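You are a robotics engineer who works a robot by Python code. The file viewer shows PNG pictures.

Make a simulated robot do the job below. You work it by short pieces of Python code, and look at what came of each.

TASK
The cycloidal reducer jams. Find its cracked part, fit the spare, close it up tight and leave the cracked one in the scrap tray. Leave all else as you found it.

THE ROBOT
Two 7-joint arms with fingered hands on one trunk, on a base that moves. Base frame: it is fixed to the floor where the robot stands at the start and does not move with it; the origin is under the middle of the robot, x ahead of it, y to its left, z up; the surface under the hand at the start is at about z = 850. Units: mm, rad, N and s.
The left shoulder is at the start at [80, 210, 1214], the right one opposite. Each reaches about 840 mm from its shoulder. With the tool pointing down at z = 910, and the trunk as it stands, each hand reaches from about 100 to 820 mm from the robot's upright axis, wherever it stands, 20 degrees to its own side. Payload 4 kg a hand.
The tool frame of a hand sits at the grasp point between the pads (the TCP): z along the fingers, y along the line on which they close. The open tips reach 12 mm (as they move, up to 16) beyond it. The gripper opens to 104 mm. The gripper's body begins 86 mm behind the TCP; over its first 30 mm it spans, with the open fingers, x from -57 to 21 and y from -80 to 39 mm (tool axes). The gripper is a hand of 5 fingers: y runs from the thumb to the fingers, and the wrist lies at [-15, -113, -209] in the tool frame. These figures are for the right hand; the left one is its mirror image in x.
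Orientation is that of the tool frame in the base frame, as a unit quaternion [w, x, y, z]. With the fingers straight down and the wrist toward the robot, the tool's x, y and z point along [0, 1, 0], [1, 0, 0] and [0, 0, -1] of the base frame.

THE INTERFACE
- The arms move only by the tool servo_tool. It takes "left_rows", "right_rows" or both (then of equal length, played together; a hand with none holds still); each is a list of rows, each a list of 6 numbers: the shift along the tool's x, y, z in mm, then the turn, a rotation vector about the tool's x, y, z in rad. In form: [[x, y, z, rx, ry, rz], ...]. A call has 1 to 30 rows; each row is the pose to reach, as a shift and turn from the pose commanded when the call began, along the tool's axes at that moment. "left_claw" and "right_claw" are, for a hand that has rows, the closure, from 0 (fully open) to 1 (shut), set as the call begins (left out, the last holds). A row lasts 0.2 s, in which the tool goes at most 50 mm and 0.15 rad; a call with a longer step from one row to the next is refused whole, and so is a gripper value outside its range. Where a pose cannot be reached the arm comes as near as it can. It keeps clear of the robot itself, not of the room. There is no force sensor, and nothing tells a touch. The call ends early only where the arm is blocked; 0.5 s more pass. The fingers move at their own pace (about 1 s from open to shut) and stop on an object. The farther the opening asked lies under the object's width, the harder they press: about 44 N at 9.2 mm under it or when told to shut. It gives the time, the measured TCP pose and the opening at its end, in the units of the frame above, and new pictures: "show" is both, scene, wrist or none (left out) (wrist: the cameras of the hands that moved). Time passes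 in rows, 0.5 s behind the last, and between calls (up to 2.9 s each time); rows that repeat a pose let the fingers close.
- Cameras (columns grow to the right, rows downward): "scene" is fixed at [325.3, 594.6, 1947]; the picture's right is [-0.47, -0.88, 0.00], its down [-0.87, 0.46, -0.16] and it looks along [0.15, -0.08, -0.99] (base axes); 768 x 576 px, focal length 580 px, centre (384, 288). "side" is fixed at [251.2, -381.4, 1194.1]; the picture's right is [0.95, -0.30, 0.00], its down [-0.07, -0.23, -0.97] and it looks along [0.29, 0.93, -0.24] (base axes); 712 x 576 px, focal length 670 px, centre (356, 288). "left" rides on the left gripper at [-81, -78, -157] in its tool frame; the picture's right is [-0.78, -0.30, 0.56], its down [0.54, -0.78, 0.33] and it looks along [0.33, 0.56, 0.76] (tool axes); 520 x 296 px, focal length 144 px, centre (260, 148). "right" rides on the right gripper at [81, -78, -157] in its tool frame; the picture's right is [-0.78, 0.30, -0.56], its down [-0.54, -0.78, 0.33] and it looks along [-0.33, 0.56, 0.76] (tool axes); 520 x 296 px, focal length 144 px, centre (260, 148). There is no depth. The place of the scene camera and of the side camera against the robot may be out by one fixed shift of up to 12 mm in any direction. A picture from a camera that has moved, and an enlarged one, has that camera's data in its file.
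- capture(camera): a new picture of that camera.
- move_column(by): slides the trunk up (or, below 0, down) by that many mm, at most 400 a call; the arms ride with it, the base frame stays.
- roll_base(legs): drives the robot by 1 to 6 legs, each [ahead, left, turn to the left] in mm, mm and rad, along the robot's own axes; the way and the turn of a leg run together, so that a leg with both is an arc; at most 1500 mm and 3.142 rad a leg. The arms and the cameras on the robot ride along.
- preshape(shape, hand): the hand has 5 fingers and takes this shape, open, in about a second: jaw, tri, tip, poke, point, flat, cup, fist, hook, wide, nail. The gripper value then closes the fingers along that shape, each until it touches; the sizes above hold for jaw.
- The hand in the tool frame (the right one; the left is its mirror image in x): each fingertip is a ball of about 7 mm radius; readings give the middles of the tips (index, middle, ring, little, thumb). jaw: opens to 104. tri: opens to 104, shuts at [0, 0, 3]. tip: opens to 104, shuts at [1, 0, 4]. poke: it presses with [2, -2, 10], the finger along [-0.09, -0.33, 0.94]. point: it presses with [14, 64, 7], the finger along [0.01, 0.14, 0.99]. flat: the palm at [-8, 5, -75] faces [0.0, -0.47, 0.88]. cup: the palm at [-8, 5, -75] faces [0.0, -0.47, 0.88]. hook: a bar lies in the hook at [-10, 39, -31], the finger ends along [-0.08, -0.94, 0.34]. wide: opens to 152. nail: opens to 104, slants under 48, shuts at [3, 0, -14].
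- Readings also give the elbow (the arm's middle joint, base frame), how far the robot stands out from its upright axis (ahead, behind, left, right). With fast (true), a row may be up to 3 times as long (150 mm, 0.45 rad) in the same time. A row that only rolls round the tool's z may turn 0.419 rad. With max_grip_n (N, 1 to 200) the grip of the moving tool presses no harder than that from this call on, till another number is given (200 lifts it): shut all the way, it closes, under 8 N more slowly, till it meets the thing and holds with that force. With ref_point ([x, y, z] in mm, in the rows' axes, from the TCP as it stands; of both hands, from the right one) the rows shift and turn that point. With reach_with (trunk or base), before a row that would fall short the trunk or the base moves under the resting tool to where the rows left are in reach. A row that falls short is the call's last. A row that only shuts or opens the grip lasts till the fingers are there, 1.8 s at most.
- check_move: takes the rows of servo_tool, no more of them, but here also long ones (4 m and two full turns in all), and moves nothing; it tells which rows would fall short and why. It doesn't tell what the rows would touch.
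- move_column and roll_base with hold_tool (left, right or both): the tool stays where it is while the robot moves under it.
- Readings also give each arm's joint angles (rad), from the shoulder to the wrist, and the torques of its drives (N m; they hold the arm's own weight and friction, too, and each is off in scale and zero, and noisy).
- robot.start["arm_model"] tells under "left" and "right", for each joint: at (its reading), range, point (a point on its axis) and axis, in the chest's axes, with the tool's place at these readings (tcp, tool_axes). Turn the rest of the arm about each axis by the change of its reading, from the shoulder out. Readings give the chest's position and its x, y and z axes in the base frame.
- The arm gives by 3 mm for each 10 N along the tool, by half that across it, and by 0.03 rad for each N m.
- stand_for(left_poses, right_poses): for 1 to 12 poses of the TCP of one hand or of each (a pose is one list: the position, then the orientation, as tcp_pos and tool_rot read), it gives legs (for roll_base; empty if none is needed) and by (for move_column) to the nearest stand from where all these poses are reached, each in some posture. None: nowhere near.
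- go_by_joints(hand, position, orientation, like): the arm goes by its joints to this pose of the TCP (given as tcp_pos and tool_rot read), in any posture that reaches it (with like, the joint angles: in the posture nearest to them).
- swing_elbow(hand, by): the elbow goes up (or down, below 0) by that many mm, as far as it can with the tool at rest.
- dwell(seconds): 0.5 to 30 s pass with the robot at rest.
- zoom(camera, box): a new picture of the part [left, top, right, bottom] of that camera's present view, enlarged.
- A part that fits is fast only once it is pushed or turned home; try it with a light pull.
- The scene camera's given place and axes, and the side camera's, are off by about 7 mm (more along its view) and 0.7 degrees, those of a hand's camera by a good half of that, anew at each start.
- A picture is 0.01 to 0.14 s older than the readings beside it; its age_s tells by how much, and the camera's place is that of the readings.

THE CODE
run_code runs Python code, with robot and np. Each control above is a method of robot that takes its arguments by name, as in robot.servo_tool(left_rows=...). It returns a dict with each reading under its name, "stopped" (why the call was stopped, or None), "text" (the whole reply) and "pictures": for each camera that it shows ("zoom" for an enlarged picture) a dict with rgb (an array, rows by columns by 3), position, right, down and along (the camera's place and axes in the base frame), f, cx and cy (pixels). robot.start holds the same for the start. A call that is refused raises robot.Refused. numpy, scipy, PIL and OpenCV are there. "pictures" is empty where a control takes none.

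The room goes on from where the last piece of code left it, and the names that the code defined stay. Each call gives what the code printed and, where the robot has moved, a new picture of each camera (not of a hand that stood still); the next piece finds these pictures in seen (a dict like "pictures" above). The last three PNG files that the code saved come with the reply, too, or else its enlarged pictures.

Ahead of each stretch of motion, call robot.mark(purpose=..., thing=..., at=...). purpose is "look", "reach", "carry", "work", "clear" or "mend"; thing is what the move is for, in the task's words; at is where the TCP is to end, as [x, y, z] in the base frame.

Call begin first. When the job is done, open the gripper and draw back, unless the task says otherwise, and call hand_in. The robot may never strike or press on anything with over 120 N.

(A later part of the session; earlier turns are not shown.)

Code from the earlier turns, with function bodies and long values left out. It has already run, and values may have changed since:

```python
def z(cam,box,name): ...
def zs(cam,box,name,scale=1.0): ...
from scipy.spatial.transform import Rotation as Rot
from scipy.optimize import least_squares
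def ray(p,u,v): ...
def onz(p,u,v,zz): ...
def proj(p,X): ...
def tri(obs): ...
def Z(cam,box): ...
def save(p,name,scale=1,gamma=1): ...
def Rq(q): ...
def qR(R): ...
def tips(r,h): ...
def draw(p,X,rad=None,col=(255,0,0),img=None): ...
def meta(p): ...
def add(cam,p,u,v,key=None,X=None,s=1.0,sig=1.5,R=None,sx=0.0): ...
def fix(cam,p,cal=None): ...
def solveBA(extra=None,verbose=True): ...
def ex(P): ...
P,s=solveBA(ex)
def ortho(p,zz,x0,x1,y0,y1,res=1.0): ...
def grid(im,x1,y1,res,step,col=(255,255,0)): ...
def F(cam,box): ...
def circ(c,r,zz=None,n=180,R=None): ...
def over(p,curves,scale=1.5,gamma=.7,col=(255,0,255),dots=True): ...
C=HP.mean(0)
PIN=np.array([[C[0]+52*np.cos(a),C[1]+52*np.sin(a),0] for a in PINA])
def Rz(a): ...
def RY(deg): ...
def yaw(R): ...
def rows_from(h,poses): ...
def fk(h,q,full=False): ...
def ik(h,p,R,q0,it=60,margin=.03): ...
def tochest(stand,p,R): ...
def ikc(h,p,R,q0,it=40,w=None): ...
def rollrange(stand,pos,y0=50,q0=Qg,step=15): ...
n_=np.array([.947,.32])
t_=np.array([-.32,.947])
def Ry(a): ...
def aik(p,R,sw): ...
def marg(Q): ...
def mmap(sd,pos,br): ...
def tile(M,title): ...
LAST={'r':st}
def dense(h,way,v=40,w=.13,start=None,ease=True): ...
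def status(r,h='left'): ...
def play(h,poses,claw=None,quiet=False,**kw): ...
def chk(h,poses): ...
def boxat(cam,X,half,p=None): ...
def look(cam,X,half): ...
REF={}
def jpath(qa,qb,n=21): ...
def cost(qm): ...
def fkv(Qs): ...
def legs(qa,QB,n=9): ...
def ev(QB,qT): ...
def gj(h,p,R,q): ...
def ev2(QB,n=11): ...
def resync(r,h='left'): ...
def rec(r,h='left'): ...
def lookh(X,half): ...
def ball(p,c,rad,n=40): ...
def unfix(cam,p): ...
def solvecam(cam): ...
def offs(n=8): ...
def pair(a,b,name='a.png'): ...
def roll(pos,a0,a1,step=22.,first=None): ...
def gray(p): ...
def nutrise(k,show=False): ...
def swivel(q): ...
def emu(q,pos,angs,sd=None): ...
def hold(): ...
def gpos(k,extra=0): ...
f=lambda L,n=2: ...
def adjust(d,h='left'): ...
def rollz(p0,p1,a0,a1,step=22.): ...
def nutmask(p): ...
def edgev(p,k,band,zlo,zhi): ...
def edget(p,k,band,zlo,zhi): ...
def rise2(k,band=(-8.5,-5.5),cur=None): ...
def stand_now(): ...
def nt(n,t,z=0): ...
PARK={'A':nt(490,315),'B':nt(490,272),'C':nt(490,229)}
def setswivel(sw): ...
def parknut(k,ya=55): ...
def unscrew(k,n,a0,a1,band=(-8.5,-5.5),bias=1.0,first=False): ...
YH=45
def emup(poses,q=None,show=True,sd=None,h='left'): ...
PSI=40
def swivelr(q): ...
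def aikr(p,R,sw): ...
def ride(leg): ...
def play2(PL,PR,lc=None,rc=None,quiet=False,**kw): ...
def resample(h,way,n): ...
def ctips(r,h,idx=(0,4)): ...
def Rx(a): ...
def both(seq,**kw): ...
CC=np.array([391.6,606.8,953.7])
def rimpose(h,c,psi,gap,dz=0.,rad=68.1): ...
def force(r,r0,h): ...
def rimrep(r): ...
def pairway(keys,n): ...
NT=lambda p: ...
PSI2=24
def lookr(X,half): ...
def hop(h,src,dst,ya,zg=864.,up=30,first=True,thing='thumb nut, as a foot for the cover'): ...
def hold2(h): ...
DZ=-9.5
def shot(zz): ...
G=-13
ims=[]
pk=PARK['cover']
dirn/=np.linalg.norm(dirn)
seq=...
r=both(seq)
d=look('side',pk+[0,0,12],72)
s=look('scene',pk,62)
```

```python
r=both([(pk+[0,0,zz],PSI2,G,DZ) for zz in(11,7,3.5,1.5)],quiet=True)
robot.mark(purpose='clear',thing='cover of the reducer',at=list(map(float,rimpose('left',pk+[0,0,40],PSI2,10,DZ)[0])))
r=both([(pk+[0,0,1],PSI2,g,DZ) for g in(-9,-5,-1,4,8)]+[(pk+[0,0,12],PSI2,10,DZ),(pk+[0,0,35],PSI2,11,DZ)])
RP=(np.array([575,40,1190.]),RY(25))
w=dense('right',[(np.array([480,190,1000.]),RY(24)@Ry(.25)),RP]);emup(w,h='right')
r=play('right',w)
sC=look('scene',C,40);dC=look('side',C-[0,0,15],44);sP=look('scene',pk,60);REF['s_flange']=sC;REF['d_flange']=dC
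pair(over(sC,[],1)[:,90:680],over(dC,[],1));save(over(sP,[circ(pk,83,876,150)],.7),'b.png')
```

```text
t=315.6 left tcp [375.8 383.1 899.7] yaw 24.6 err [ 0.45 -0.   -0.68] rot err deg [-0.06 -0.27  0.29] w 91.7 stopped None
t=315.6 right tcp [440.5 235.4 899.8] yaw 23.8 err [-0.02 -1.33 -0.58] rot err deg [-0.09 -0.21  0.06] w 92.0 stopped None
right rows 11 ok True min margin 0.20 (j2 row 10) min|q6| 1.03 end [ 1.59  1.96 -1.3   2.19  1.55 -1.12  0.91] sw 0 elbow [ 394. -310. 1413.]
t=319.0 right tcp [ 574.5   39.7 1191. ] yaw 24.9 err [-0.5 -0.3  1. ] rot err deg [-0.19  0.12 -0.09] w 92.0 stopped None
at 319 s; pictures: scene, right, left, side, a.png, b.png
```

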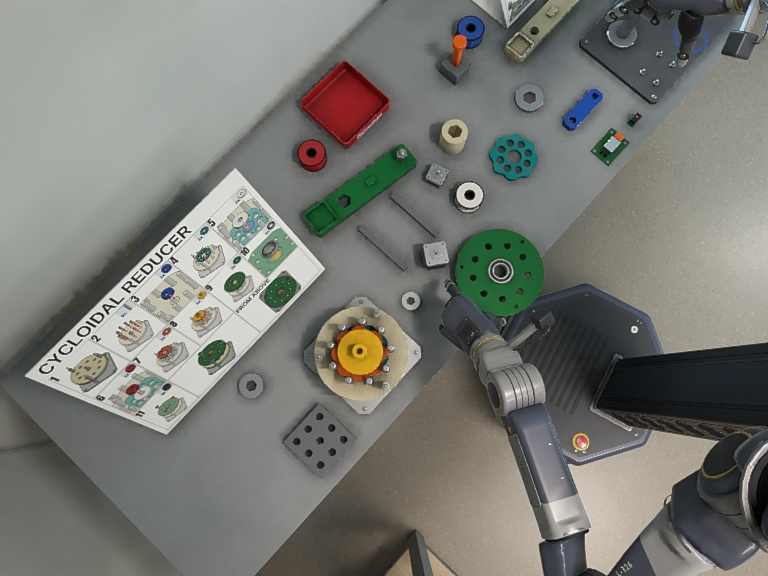

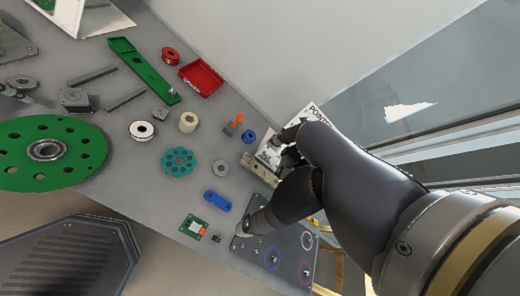

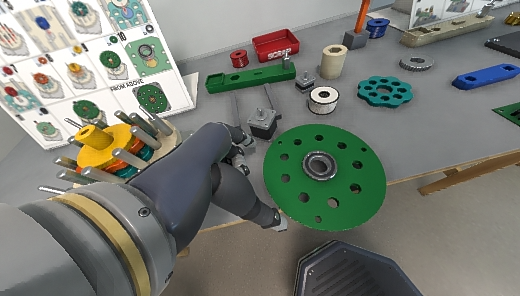

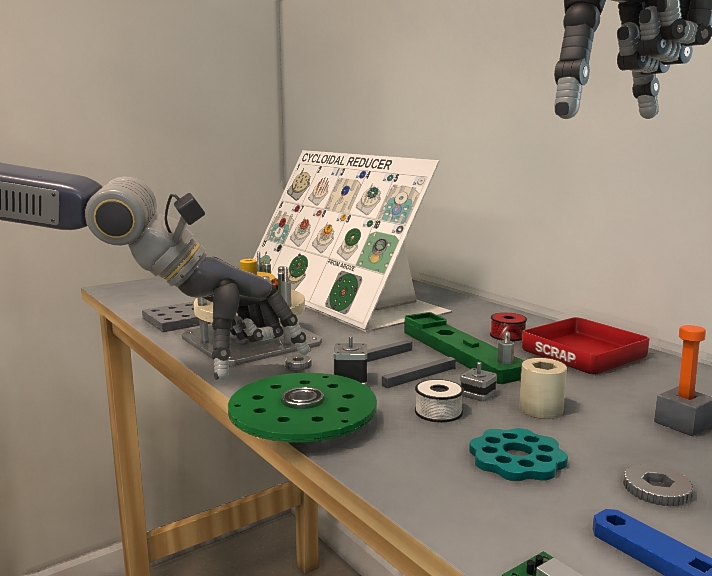

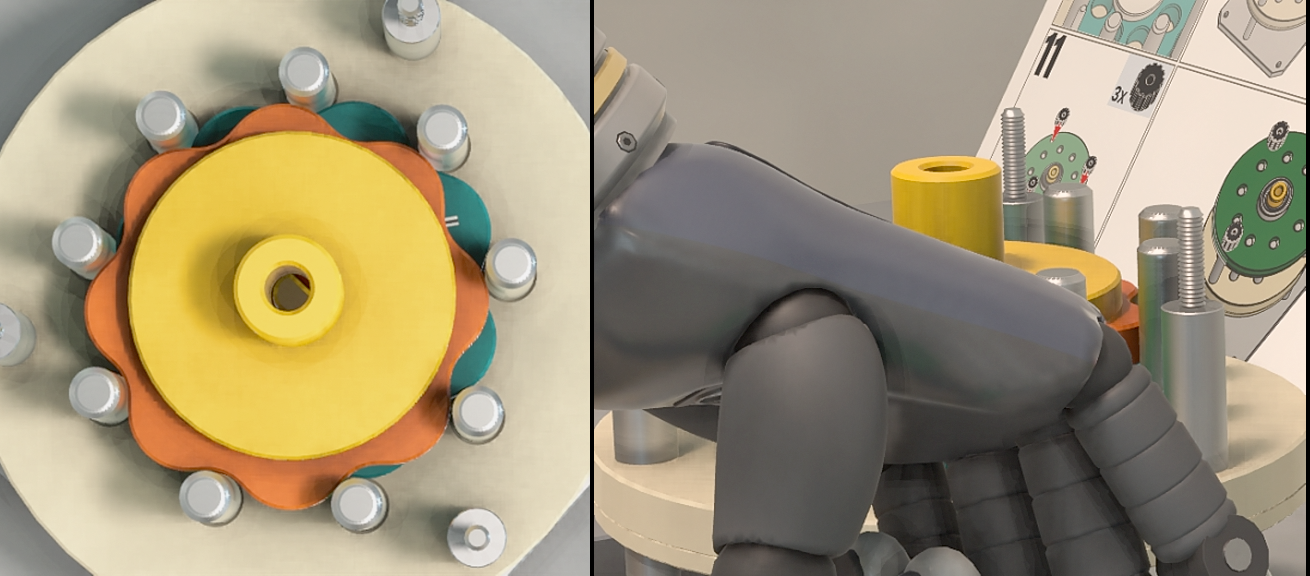

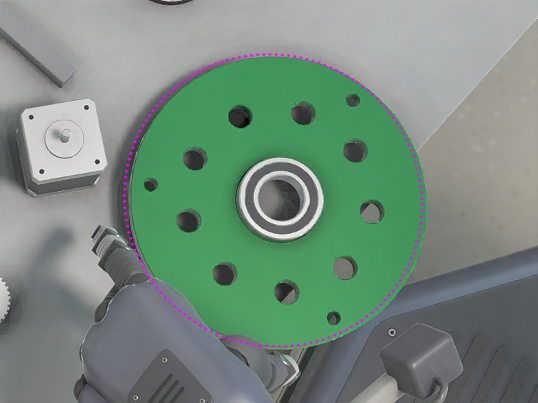

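```python
PARK['flange']=nt(695,332)
uv=(288.5+90,289);HUB=onz(sC,*uv,976.6)*[1,1,0];print(HUB,PARK['flange'])
robot.mark(purpose='reach',thing='output flange',at=list(map(float,HUB+[0,0,970.5])))
r=robot.preshape(shape='tri',hand='left');LAST['r']=r
w=dense('left',[(np.array([378,400,985.]),RY(32)@Ry(-.25)),(HUB+[-3,-60,1010],RY(YH)),(HUB+[0,0,1000],RY(YH)),(HUB+[0,0,970.5],RY(YH))],v=[35,40,30,12]);emup(w)
r=play('left',w,claw=.6)
r=play('left',hold(),claw=1,max_grip_n=13);print(r['left_fingertips'])
robot.mark(purpose='carry',thing='output flange',at=list(map(float,PARK['flange']+[0,0,903])))
r=play('left',[(HUB+[0,0,970.5+zz],RY(YH)) for zz in(2,6,12,19,26,33,38)])
d=look('side',C-[0,0,0],50);save(over(d,[circ(HUB,12.4,976.6+38,40)]+[circ(HUB,32,zz,80) for zz in(950,955)],1.3),'a.png')
```

```text
[391.7  607.28   0.  ] [551.92 536.8    0.  ]
left rows 12 ok True min margin 0.48 (j4 row 2) min|q6| 0.75 end [ 1.05  1.09 -1.57  1.62  0.61 -1.15  0.88] sw 69 elbow [   1.  553. 1164.]
t=323.2 left tcp [391.8 608.9 969. ] yaw 45.0 err [ 0.1   1.62 -1.5 ] rot err deg [ 0.    0.   -0.03] w 40.6 stopped None
t=324.6 left tcp [392.9 607.1 972.3] yaw 45.1 err [ 1.2  -0.18  1.8 ] rot err deg [-0.15 -0.06  0.08] w 17.4 stopped None
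[[-9.2, 14.0, 4.1], [9.0, 12.8, 3.1], [24.5, -6.9, -54.9], [35.6, -7.6, -62.1], [0.7, -17.3, 3.3]]
t=326.6 left tcp [ 392.2  607.1 1009.7] yaw 45.0 err [ 0.5  -0.18  1.2 ] rot err deg [-0.04 -0.11 -0.03] w 11.1 stopped None
at 327 s; pictures: scene, left, side, a.png
```

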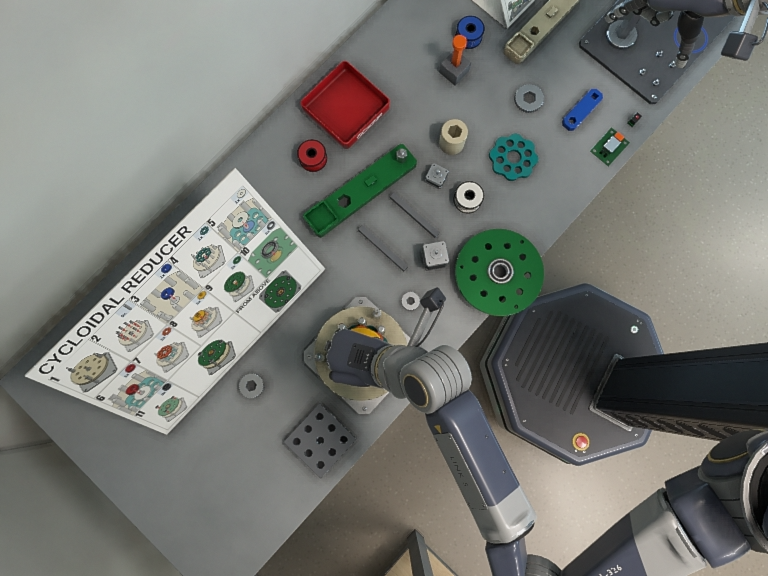

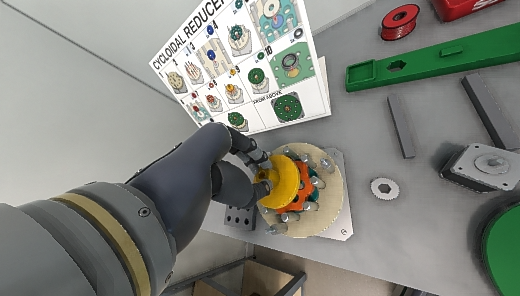

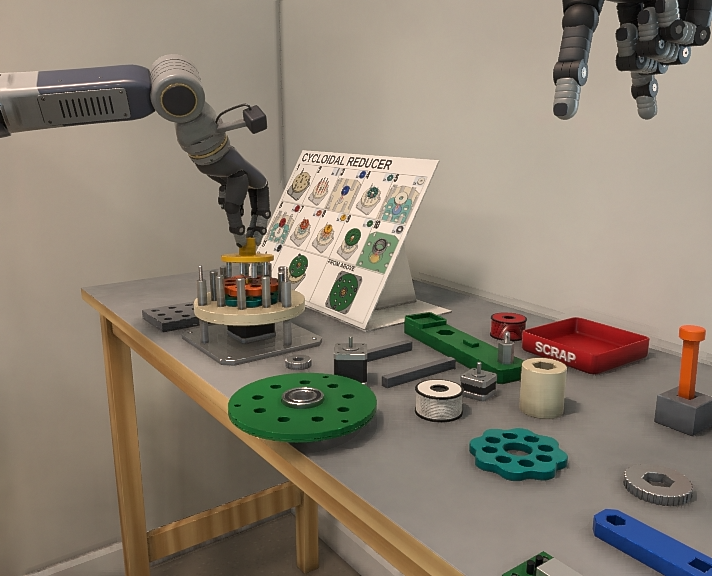

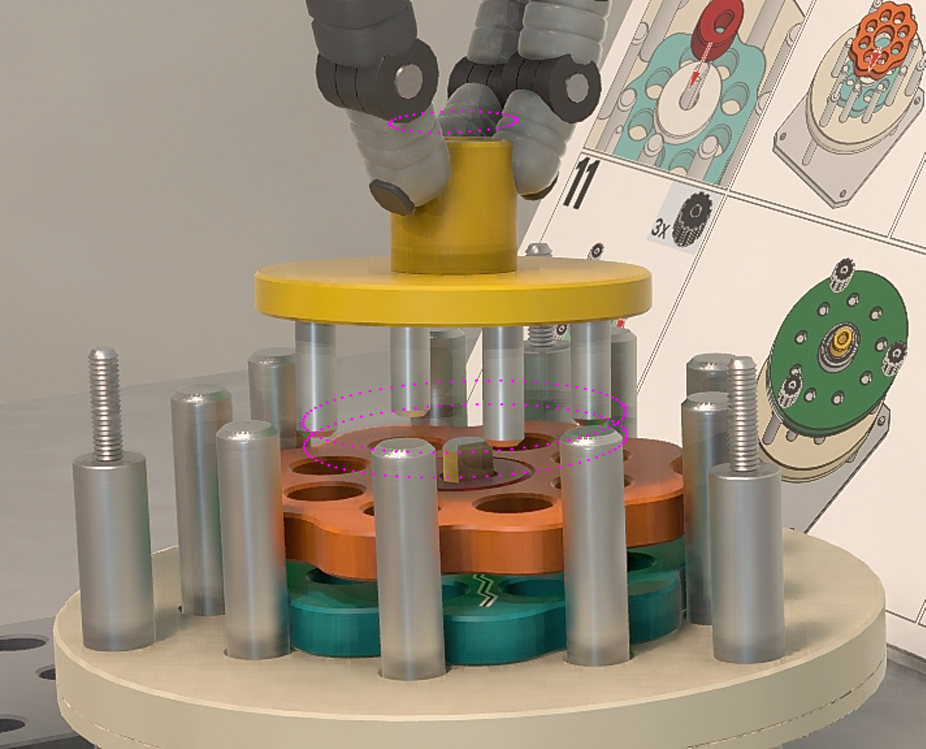

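```python
print(r['left_fingertips'])
d=look('side',HUB+[0,0,1000],24);hcam=lookh(HUB+[0,0,1000],25)
pair(over(d,[],1),over(hcam,[],1.5))
```

```text
[[-9.5, 9.6, 3.4], [8.5, 12.2, 3.7], [24.9, -3.1, -66.5], [36.3, -6.7, -71.3], [-0.2, -13.6, 1.7]]
at 329 s; pictures: a.png
```

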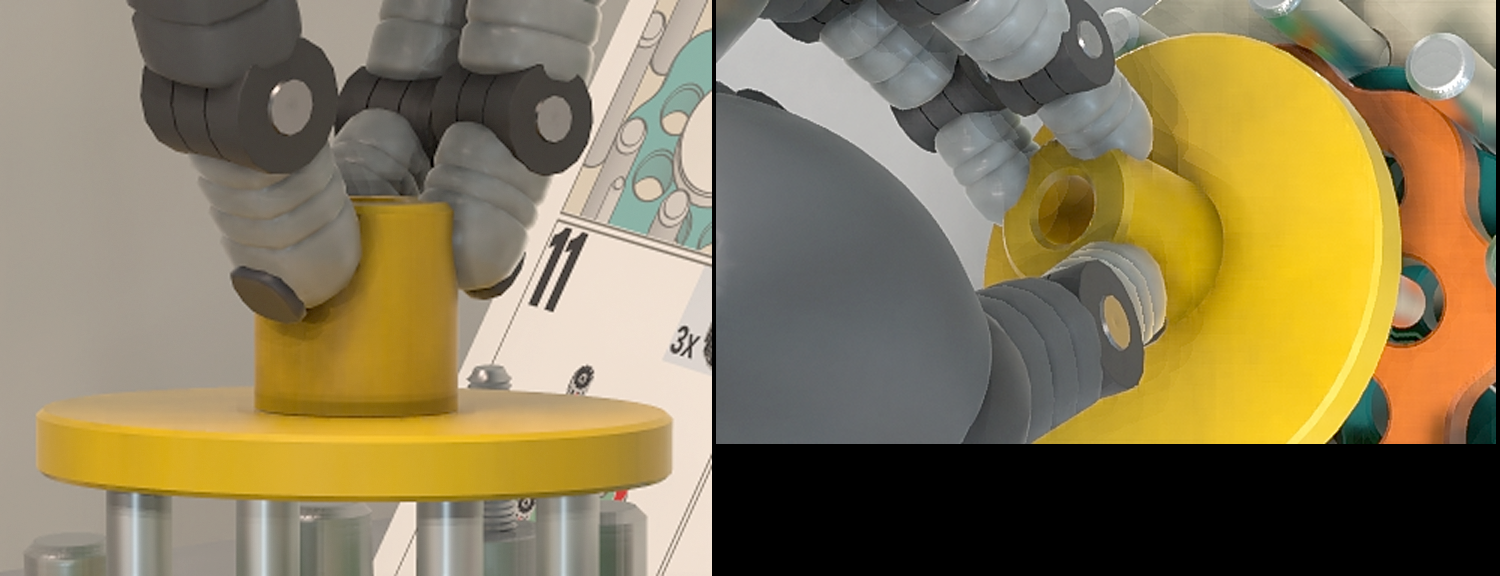

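```python
pk=PARK['flange'];R=RY(YH)
w=dense('left',[(HUB+[0,0,1040],R),(HUB*.25+pk*.75+[0,0,1040],R),(pk+[0,0,1000],R),(pk+[0,0,922],R),(pk+[0,0,905.8],R)],v=[20,35,30,30,6]);emup(w)
r=play('left',w);print(r['left_fingertips'])
d=look('side',pk+[0,0,885],36)
sC=look('scene',C,40);REF['s_orange']=sC;REF['d_orange']=look('side',C-[0,0,20],40)
pair(over(d,[circ(pk,32,850,80)],1),over(sC,[],1)[:,90:680])
```

```text
left rows 14 ok True min margin 0.69 (j6 row 4) min|q6| 1.03 end [ 0.39  1.07 -1.51  1.05  0.52 -1.03  1.12] sw 71 elbow [ 169.  518. 1163.]
t=334.2 left tcp [552.8 536.8 909. ] yaw 45.0 err [ 0.88 -0.    3.2 ] rot err deg [-0.04 -0.11 -0.03] w 11.9 stopped None
[[-9.8, 9.9, 4.6], [9.4, 12.1, 3.9], [24.9, -3.1, -66.5], [36.3, -6.7, -71.3], [-2.6, -13.9, 3.0]]
at 335 s; pictures: scene, left, side, a.png
```

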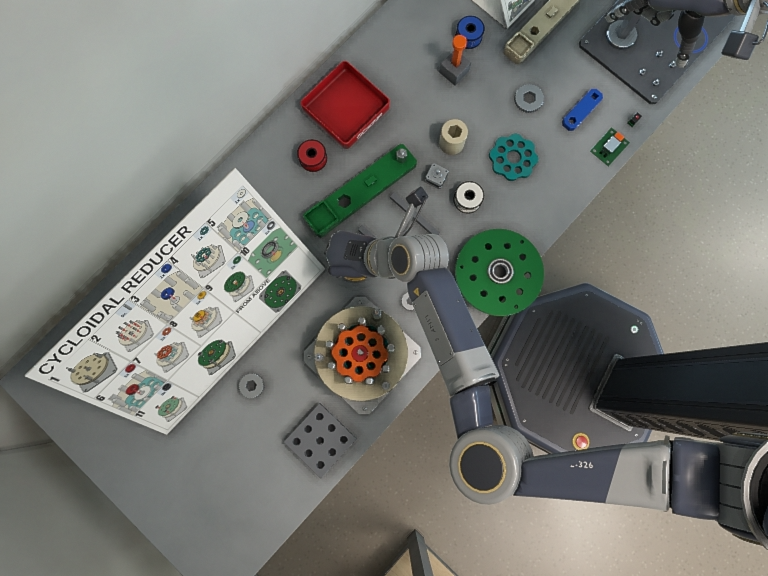

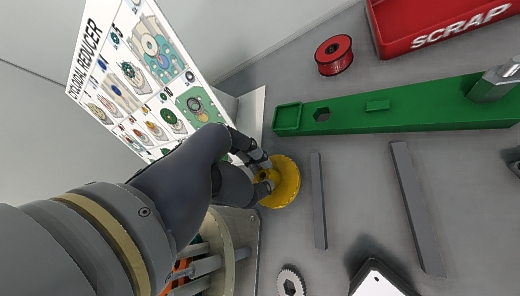

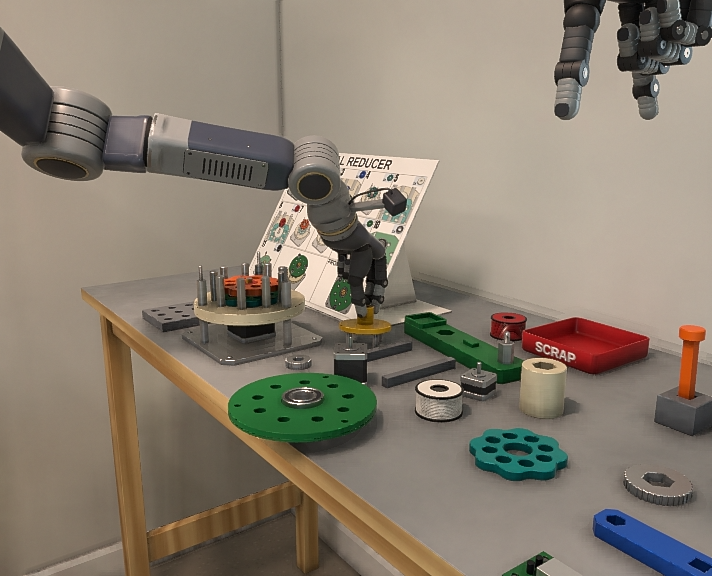

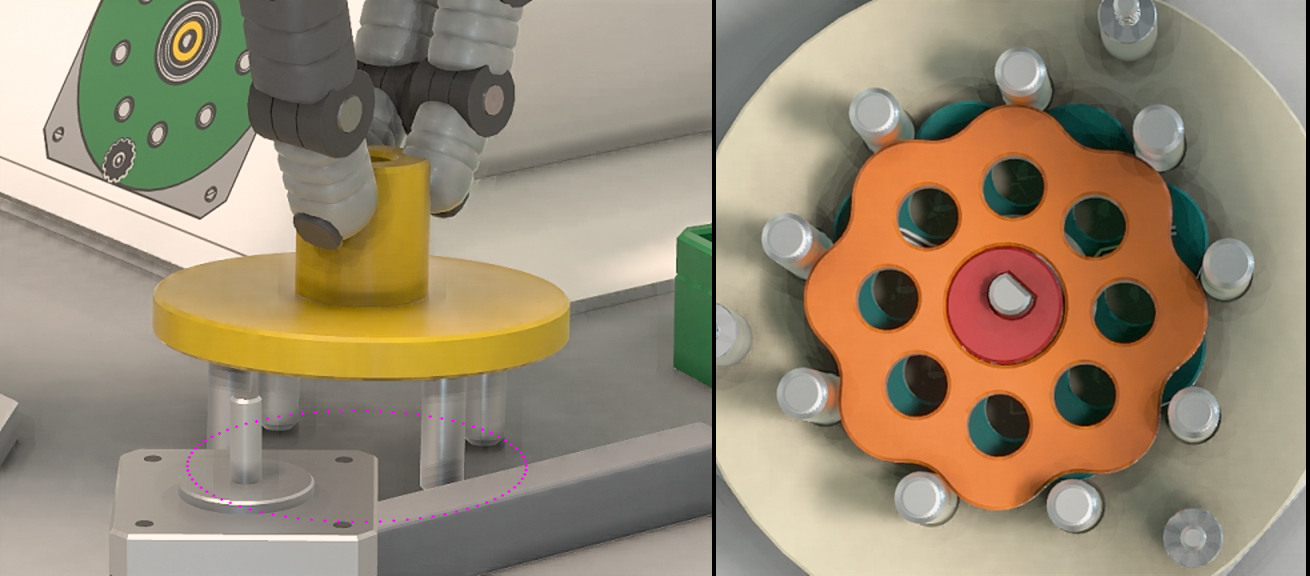

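```python
from scipy.ndimage import map_coordinates,gaussian_filter
def cyc(rr=6.3,n=320,R=52.,e=3.):
    t=np.linspace(0,2*np.pi,n,endpoint=False);z=R*np.exp(1j*t)+e*np.exp(9j*t);dz=1j*R*np.exp(1j*t)+9j*e*np.exp(9j*t)
    nrm=-1j*dz/np.abs(dz);z=z-rr*nrm
    return np.c_[z.real,z.imag],np.c_[nrm.real,nrm.imag]     # a lobe on +x
def ring(c,rad,n,out=True):
    a=np.linspace(0,2*np.pi,n,endpoint=False);u=np.c_[np.cos(a),np.sin(a)];return np.array(c)+rad*u,(u if out else -u)
def discmodel(hole0,rr=6.5,hr=28.,rh=6.6,rc=13.):
    L=[cyc(rr),ring((0,0),rc,48,False)]+[ring(hr*np.array([np.cos(a),np.sin(a)]),rh,28,False) for a in np.radians(hole0+45*np.arange(8))]
    return np.vstack([l[0] for l in L]),np.vstack([l[1] for l in L])
def f_teal(im): im=im.astype(np.float32);return np.clip(((im[...,1]+im[...,2])/2-im[...,0])/(im.sum(2)/3+12)*1.6,0,1)
def f_orange(im): im=im.astype(np.float32);return np.clip(((im[...,0]-im[...,2])/(im.sum(2)/3+12)-.45)*2,0,1)
def poseR(x): return Rot.from_rotvec([x[4],x[5],0]).as_matrix()@Rz(x[3])
def silh(p,x,model,th,ch=.6):
    """x: centre of the top face, yaw, two tilts; gives the silhouette's points and normals"""
    R=poseR(x);P2,N2=model;N=np.c_[N2,np.zeros(len(N2))]@R.T;X=np.c_[P2,np.full(len(P2),-ch)]@R.T+x[:3]
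    face=((p['position']-X)*N).sum(1)>0;X[face]-=R[:,2]*(th-2*ch);return X,N
def fitpose(pics,feat,model,x0,th,free=(0,1,3),wins=(2.5,1.5,.8,.6),thr=.35,ch=.6):
    x=np.array(x0,float);Fs=[gaussian_filter(feat(p['rgb']),.8) for p in pics];free=list(free)
    for w in wins:
        data=[]
        for p,Fi in zip(pics,Fs):
            X,N=silh(p,x,model,th,ch);uv=proj(p,X);tg=proj(p,X+np.cross(poseR(x)[:,2],N)*.1)-uv;nn=np.c_[tg[:,1],-tg[:,0]];nn/=np.linalg.norm(nn,axis=1)[:,None]
            nn*=np.sign((nn*(proj(p,X+N*.1)-uv)).sum(1))[:,None];ppm=p['f']/np.median((X-p['position'])@p['along'])
            s=np.arange(-w*ppm-2,w*ppm+2.01,.5);G=uv[:,None]+s[None,:,None]*nn[:,None]-.5
            v=map_coordinates(Fi,[G[...,1],G[...,0]],order=1,mode='constant',cval=np.nan);g=v[:,:-6]-v[:,6:];g=np.nan_to_num(g)
            i=g.argmax(1);ok=(g.max(1)>thr)&(i>0)&(i<g.shape[1]-1)
            wt=np.clip(g-.6*g.max(1)[:,None],0,None)*(np.abs(np.arange(g.shape[1])-i[:,None])<7);off=(wt*s[3:-3]).sum(1)/(wt.sum(1)+1e-9)
            data.append((p,ok,(uv+off[:,None]*nn)[ok],nn[ok],ppm))
        def res(v):
            y=x.copy();y[free]+=v*np.array([1,1,1,.02,.02,.02])[free]
            return np.concatenate([((proj(p,silh(p,y,model,th,ch)[0][ok])-q)*nn).sum(1)/ppm for p,ok,q,nn,ppm in data])
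        s_=least_squares(res,np.zeros(len(free))+.01,loss='cauchy',f_scale=.25,method='dogbox');x[free]+=s_.x*np.array([1,1,1,.02,.02,.02])[free]
    return x,[int(d_[1].sum()) for d_ in data],float(np.median(np.abs(s_.fun))),float(np.median(s_.fun))
def show6(x): return 'xyz %s yaw %.2f tilt %s'%(x[:3].round(2),np.degrees(x[3]),np.degrees(x[4:]).round(2))
SPc=np.mean([P[f'sp{i}'] for i in range(8)],0);a0=np.degrees(np.arctan2(*(P['sp0']-SPc)[1::-1]));print(SPc,a0,np.linalg.norm(P['sp0']-SPc))
MT=discmodel(22.5);MO=discmodel(0)
xs,n,e,b=fitpose([REF['spare']],f_teal,MT,[*SPc,np.radians(a0+22.5),0,0],10);print('spare',show6(xs),n,e,b)
c0=onz(sC,380,304,942.5);h0=onz(sC,1013-716+90,187,942.5);a0=np.arctan2(*(h0-c0)[1::-1])
xo,n,e,b=fitpose([sC],f_orange,MO,[*c0,a0,0,0],10);print('orange',show6(xo),n,e,b,'ecc',xo[:2]-C[:2])
pair(over(REF['spare'],[silh(REF['spare'],xs,MT,10)[0]],1.3)[150:600,250:760],over(sC,[silh(sC,xo,MO,10)[0]],1)[:,90:680])
```

```text
[592.43 161.78 859.6 ] -14.218413690766589 28.486671597118818
spare xyz [592.8  161.86 859.6 ] yaw 8.37 tilt [0. 0.] [379] 0.1882192289284487 0.16808842760799134
orange xyz [390.6  609.42 942.5 ] yaw -31.37 tilt [0. 0.] [387] 0.14414182278431192 -0.016038197616570216 ecc [-1.2   2.62]
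at 335 s; pictures: a.png
```

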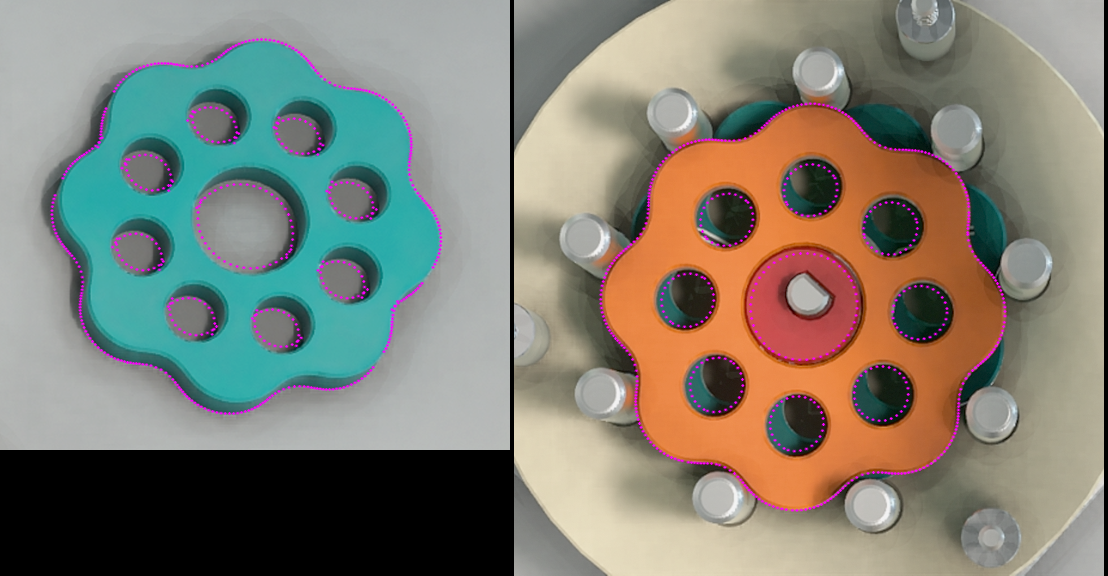

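```python
MT=discmodel(22.5,6.4,28.4,6.85,13.1);MO=discmodel(0,6.5,28.4,6.85,13.1)
C=np.array([391.8,606.8,963.7])
ecc=np.arctan2(*(xo[:2]-C[:2])[::-1])
xt0=np.array([C[0]-3*np.cos(ecc),C[1]-3*np.sin(ecc),926.6,0,0,0])
OUT=cyc(6.5,720)
def pinclear(x):
    Pw=OUT[0]@Rz(x[3])[:2,:2].T+x[:2];return min(np.linalg.norm(Pw-p[:2],axis=1).min() for p in PIN)-6
an=np.arange(0,45,.25);cl=[pinclear(np.r_[xt0[:3],np.radians(a),0,0]) for a in an];xt0[3]=np.radians(an[np.argmax(cl)]);print('teal expected',show6(xt0),max(cl),'orange clearance',pinclear(xo))
def pinch(x,psi,off,obst=True):
    u=np.array([np.cos(np.radians(psi)),np.sin(np.radians(psi))]);v=np.array([-u[1],u[0]]);R2=Rz(x[3])[:2,:2]
    B=(OUT[0]+6.5*OUT[1])@R2.T+x[:2]-C[:2];N=OUT[1]@R2.T;out=[]
    for sg in(1,-1):
        i=np.argmin(np.abs(B@v-off)+1e3*(sg*(B@u)<0));s=B[i]@u
        line=np.array([u*(s+sg*k)+v*off for k in np.linspace(-9,6,16)])
        clr=min(np.linalg.norm(line-(p-C)[:2],axis=1).min() for p in PIN)-6-8
        out+=[s,np.degrees(np.arctan2(N[i]@v,sg*(N[i]@u))),clr]
    return np.array(out)
for nm,x in(('orange',xo),('teal',xt0)):
    for psi,offs_ in((38.9,(-11,-9,-7)),(-21.1,(7,9,11)),(98.9,(7,9,11))):
        for off in offs_: print(nm,psi,off,'index s,normal,clear | thumb',pinch(x,psi,off).round(1))
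```

```text
teal expected xyz [393.05 604.07 926.6 ] yaw 40.75 tilt [0. 0.] 0.4592629824460017 orange clearance -1.2629923202421836
orange 38.9 -11 index s,normal,clear | thumb [ 52.4   1.9   1.  -52.2  -6.7   1. ]
orange 38.9 -9 index s,normal,clear | thumb [ 52.2   8.3   3.  -52.3  -1.3   3. ]
orange 38.9 -7 index s,normal,clear | thumb [ 51.9  12.7   2.  -52.3   4.    2.1]
orange -21.1 7 index s,normal,clear | thumb [ 49.3  31.6   2.  -56.5  -2.7   2. ]
orange -21.1 9 index s,normal,clear | thumb [ 47.8  36.5   3.  -56.5   2.8   3.2]
orange -21.1 11 index s,normal,clear | thumb [ 46.5  33.    1.  -56.3   8.4   1.2]
orange 98.9 7 index s,normal,clear | thumb [ 57.4   8.5   2.  -50.1  25.7   2. ]
orange 98.9 9 index s,normal,clear | thumb [ 57.   14.    3.2 -49.   31.9   3. ]
orange 98.9 11 index s,normal,clear | thumb [ 56.2  21.4   1.1 -47.5  38.2   1. ]
teal 38.9 -11 index s,normal,clear | thumb [ 52.2 -25.3   1.  -54.4 -20.3   1. ]
teal 38.9 -9 index s,normal,clear | thumb [ 53.  -20.1   3.  -55.2 -13.    3. ]
teal 38.9 -7 index s,normal,clear | thumb [ 53.6 -14.8   2.  -55.5  -7.4   2.1]
teal -21.1 7 index s,normal,clear | thumb [ 55.7  -1.6   2.1 -47.6 -18.1   2. ]
teal -21.1 9 index s,normal,clear | thumb [ 55.6   3.9   3.1 -48.2 -13.7   3. ]
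teal -21.1 11 index s,normal,clear | thumb [ 55.4   9.4   1.  -48.6  -8.4   1. ]
teal 98.9 7 index s,normal,clear | thumb [ 45.5  13.1   2.  -57.    0.2   2. ]
teal 98.9 9 index s,normal,clear | thumb [ 45.6 -12.8   3.  -56.9   5.7   3.3]
teal 98.9 11 index s,normal,clear | thumb [ 46.1 -14.9   1.  -56.6  11.3   1.2]
at 335 s; pictures: none, as the robot has not moved
```

```python
PD=38.9;uD=np.array([np.cos(np.radians(PD)),np.sin(np.radians(PD)),0]);vD=np.array([-uD[1],uD[0],0]);C0=C*[1,1,0]
gO=C0-9*vD+.9*uD
robot.mark(purpose='clear',thing='output flange',at=list(map(float,pk+[0,0,945])))
r=play('left',hold()+dense('left',[(pk+[0,0,945],RY(YH))],v=18),claw=.6,quiet=True)
robot.mark(purpose='reach',thing='upper orange disc',at=list(map(float,gO+[0,0,940.3])))
r=robot.preshape(shape='tip',hand='left');LAST['r']=r
w=dense('left',[(pk+[-15,5,1000],RY(43)),(gO+[15,-5,1005],RY(PD)),(gO+[0,0,975],RY(PD))],v=[35,40,20]);emup(w)
r=play('left',w,claw=0,max_grip_n=200);print(r['left_fingertips'])
T=ctips(r,'left');sC=look('scene',C,52);d=look('side',C+[0,0,5],50)
pair(over(d,[ball(d,t,7) for t in T],1.1)[:576],over(sC,[ball(sC,t,7) for t in T]+[circ(p_,6,960.7,24) for p_ in PIN],1)[:,60:700])
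```

```text
left rows 8 ok True min margin 0.80 (j6 row 2) min|q6| 1.09 end [ 1.05  1.11 -1.59  1.62  0.67 -1.09  0.78] sw 70 elbow [   0.  558. 1173.]
t=340.3 left tcp [399.1 599.8 975.2] yaw 39.0 err [ 0.95 -0.56  0.2 ] rot err deg [ 0.11 -0.31  0.07] w 92.4 stopped None
[[0.1, 59.1, 1.4], [8.8, -4.5, -46.9], [25.4, -7.3, -54.4], [35.7, -8.1, -62.0], [-0.1, -60.0, 1.9]]
at 341 s; pictures: scene, left, side, a.png
```

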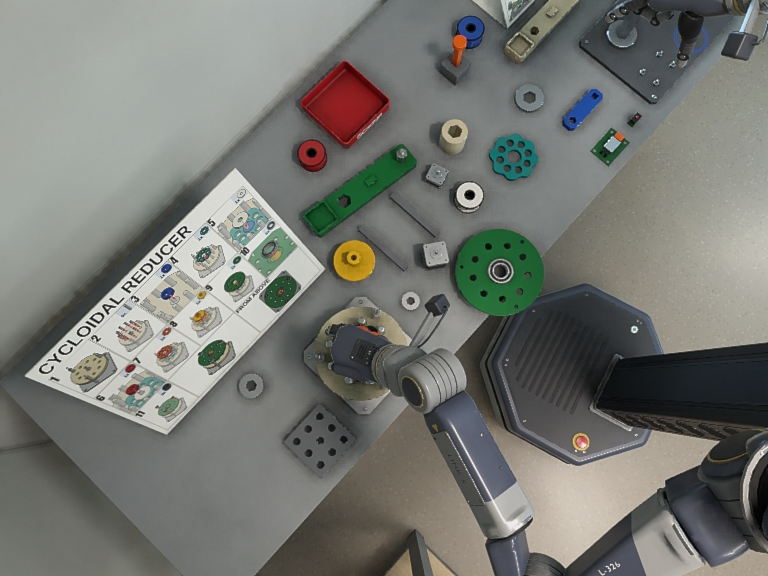

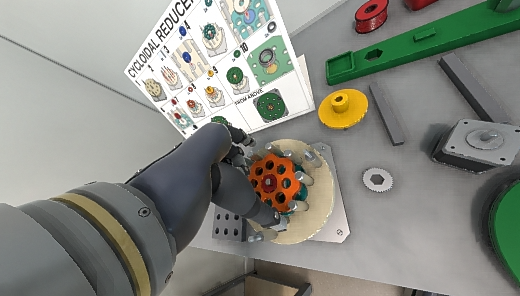

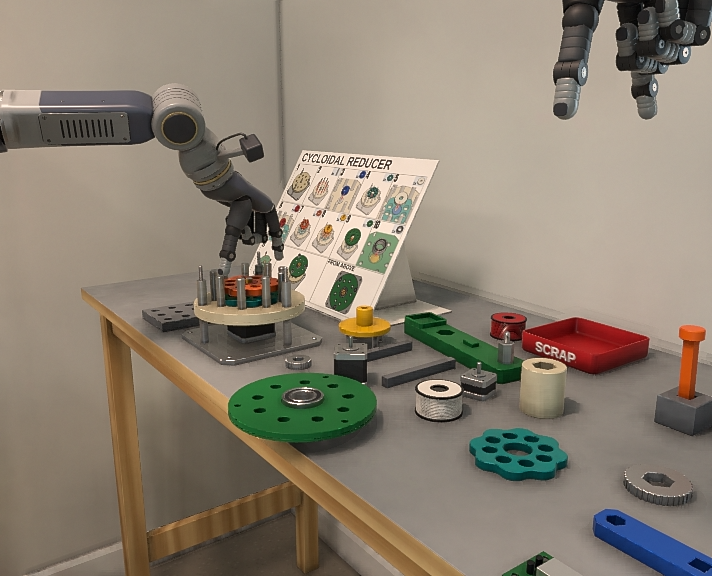

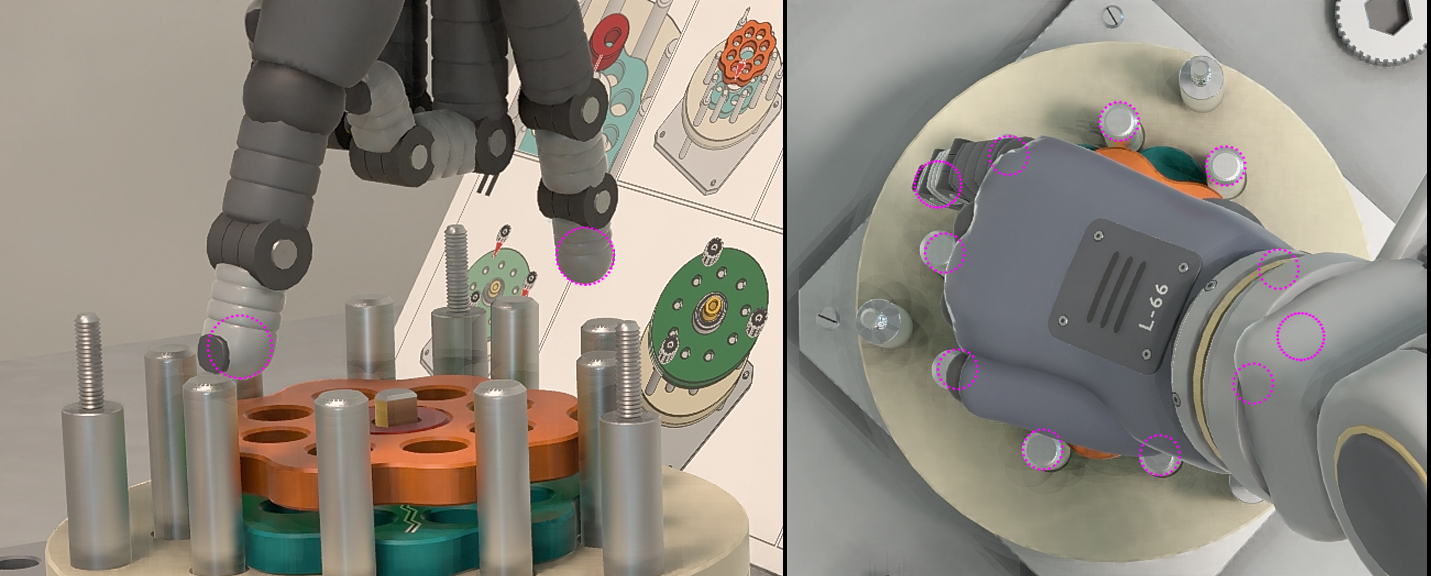

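```python
r=play('left',dense('left',[(gO+[0,0,940.0],RY(PD))],v=10),quiet=True)
r=play('left',hold(),claw=1,max_grip_n=10);print(np.array(r['left_fingertips'])[[0,4]].ravel())
PARK['orange']=np.array([289.,750.,0])
robot.mark(purpose='carry',thing='upper orange disc',at=[295,743,876])
def about(c,ang,p,R): Q=Rz(np.radians(ang));return Q@(p-c)+c,Q@R
co=xo[:3]*[1,1,0];gO2,RO2=about(co,3.,gO,RY(PD))
r=play('left',[(gO2+[0,0,940+zz],RO2) for zz in(0,1.5,4,8,13,19,25,30,33)]);print(np.array(r['left_fingertips'])[[0,4]].ravel())
d=look('side',C+[0,0,0],48);hcam=lookh(C+[0,0,5],48)
pair(over(d,[],1),over(hcam,[],1.6))
```

```text
t=345.2 left tcp [397.6 600.8 940. ] yaw 39.1 err [-0.55  0.44  0.  ] rot err deg [-0.05 -0.1   0.17] w 84.8 stopped None
[  0.   47.2   3.4   0.7 -51.5   3.3]
t=347.5 left tcp [398.6 601.2 973.4] yaw 41.8 err [-0.02  0.43  0.4 ] rot err deg [-0.09 -0.21 -0.06] w 86.3 stopped None
[ -0.4  49.4   4.1   1.1 -52.2   3.3]
at 348 s; pictures: scene, left, side, a.png
```

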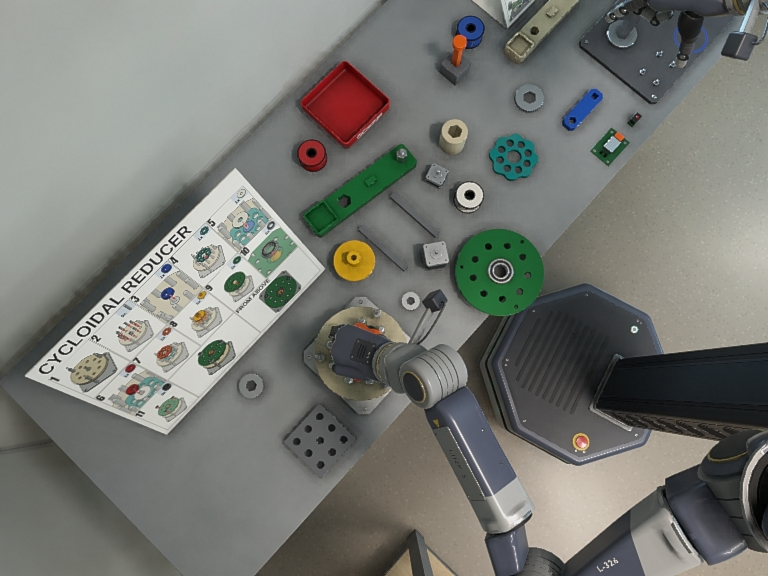

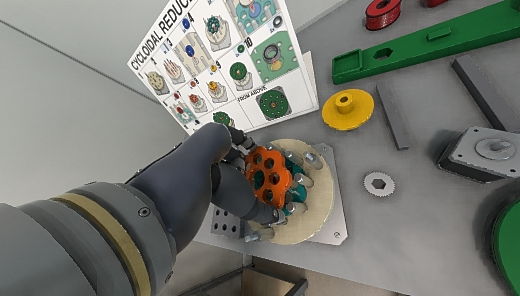

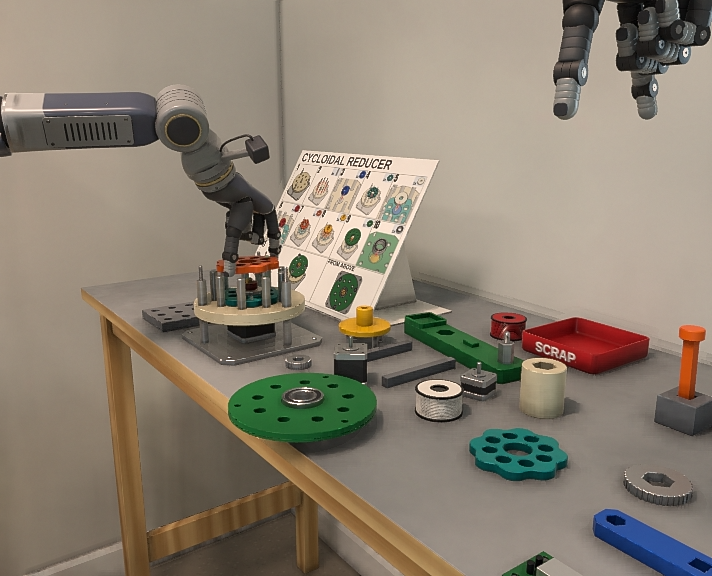

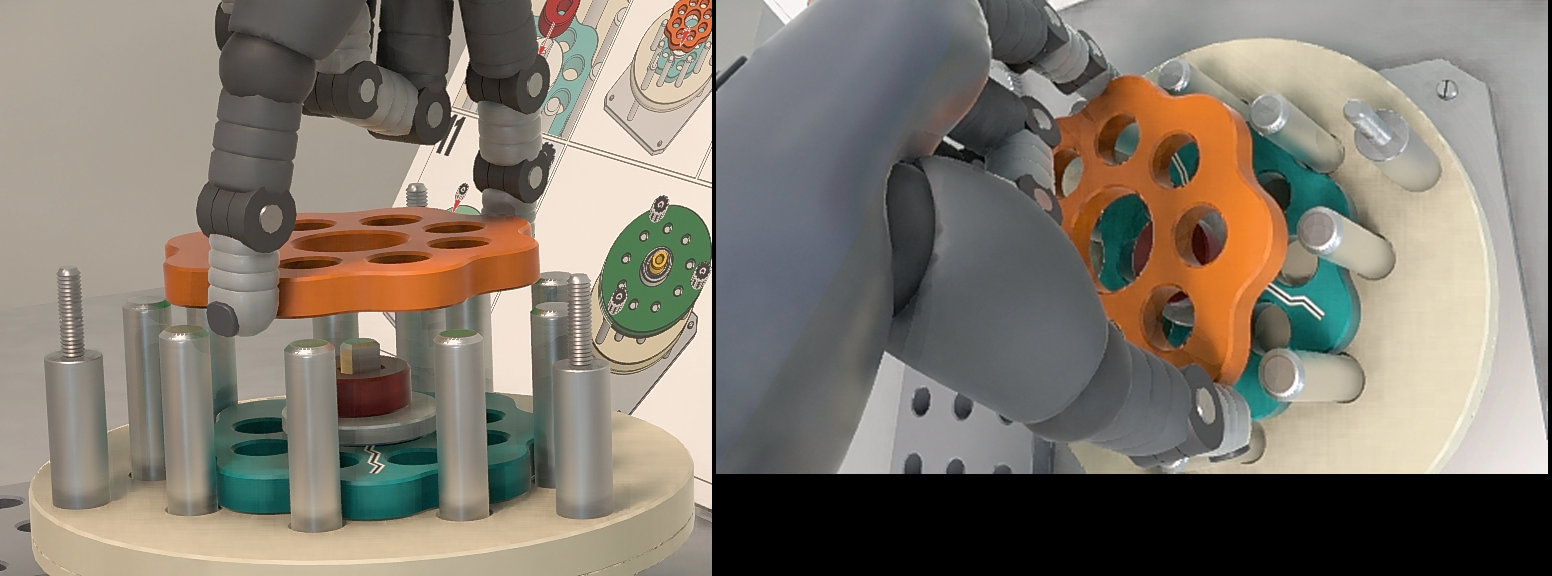

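```python
xi=np.r_[xo[:2],975.5,xo[3]+np.radians(3),0,0]
x1,n,e,b=fitpose([d],f_orange,MO,xi,10,free=(0,2,3,4,5));print(show6(x1),n,e,b)
x1,n,e,b=fitpose([d,hcam],f_orange,MO,x1,10,free=(0,1,2,3,4,5));print(show6(x1),n,e,b)
sB=look('scene',[289,750,868],44);dB=look('side',[289,750,860],30)
def blk(zz,c=(289,750),hs=47.5):
    k=np.array([[1,1],[1,-1],[-1,-1],[-1,1],[1,1]])*hs;pts=np.vstack([np.linspace(k[i],k[i+1],30) for i in range(4)])
    return np.c_[c+pts@np.array([n_,t_]),np.full(len(pts),zz)]
pair(over(dB,[blk(868),blk(850)],.9),over(sB,[blk(868)],.9))
```

```text
xyz [390.98 609.42 975.08] yaw -30.05 tilt [-1.22 -1.08] [207] 0.07536152229881667 0.016254529870249244
xyz [389.93 609.45 975.04] yaw -28.41 tilt [-1.22 -0.65] [173, 199] 0.14623514992963016 0.036283320986871676
at 350 s; pictures: a.png
```

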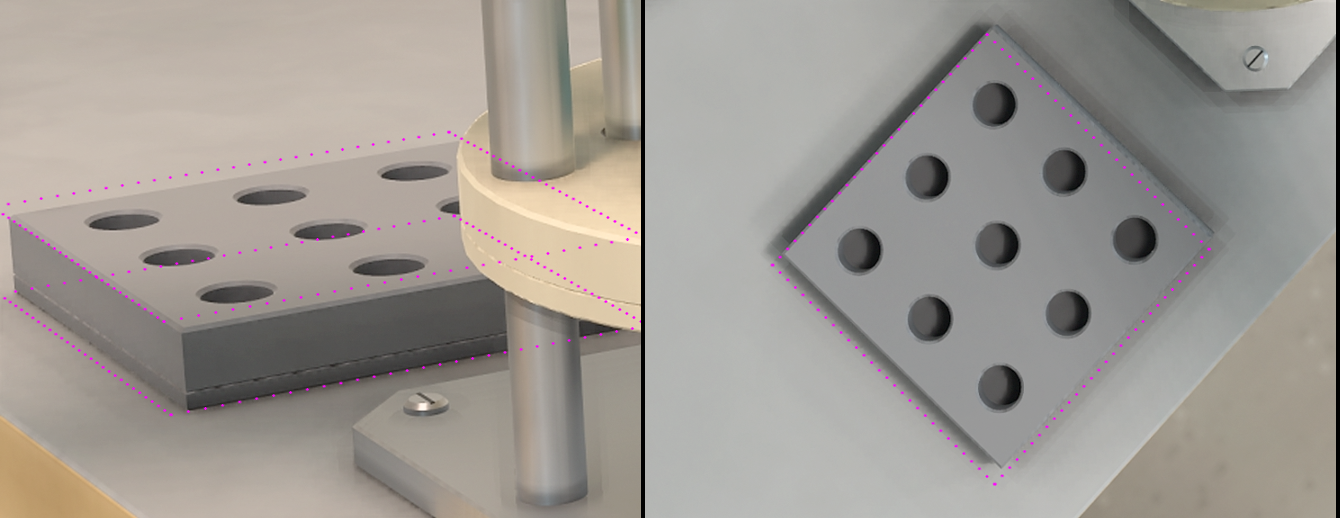

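```python
PARK['orangeT']=np.array([296,736,0.]);YO=20;pk=PARK['orangeT']
w=dense('left',[(gO2+[0,0,1003],RO2),(gO2*.2+pk*.8+[0,0,1003],RY(24)),(pk+[0,0,970],RY(YO)),(pk+[0,0,890],RY(YO)),(pk+[0,0,874.7],RY(YO))],v=[20,35,30,35,6]);emup(w)
r=play('left',w)
robot.mark(purpose='clear',thing='upper orange disc',at=list(map(float,pk+[0,0,905])))
r=play('left',hold()+dense('left',[(pk+[0,0,905],RY(YO))],v=15),claw=0,quiet=True)
sC=look('scene',C,36);REF['s_cam']=sC;d=look('side',C-[0,0,28],24);REF['d_cam']=d
cc=xo[:3]*[1,1,0]
pair(over(d,[circ(cc,12.5,942.5,50),circ(cc,12.5,932.5,50),circ(C0,20,932.5,70),circ(C0,20,927.5,70),circ(C0,5,949,20)],1),over(sC,[circ(C0,20,932.5,70),circ(cc,12.5,942.5,50)],1)[:,90:680])
```

```text
left rows 13 ok True min margin 0.56 (j1 row 6) min|q6| 0.75 end [ 1.25  1.01 -1.54  1.05  1.39 -0.75 -0.54] sw 71 elbow [ -49.  531. 1145.]
t=355.1 left tcp [296.2 736.8 874.8] yaw 20.2 err [0.2 0.8 0.1] rot err deg [ 0.06 -0.32  0.2 ] w 86.9 stopped None
at 362 s; pictures: scene, left, side, a.png
```

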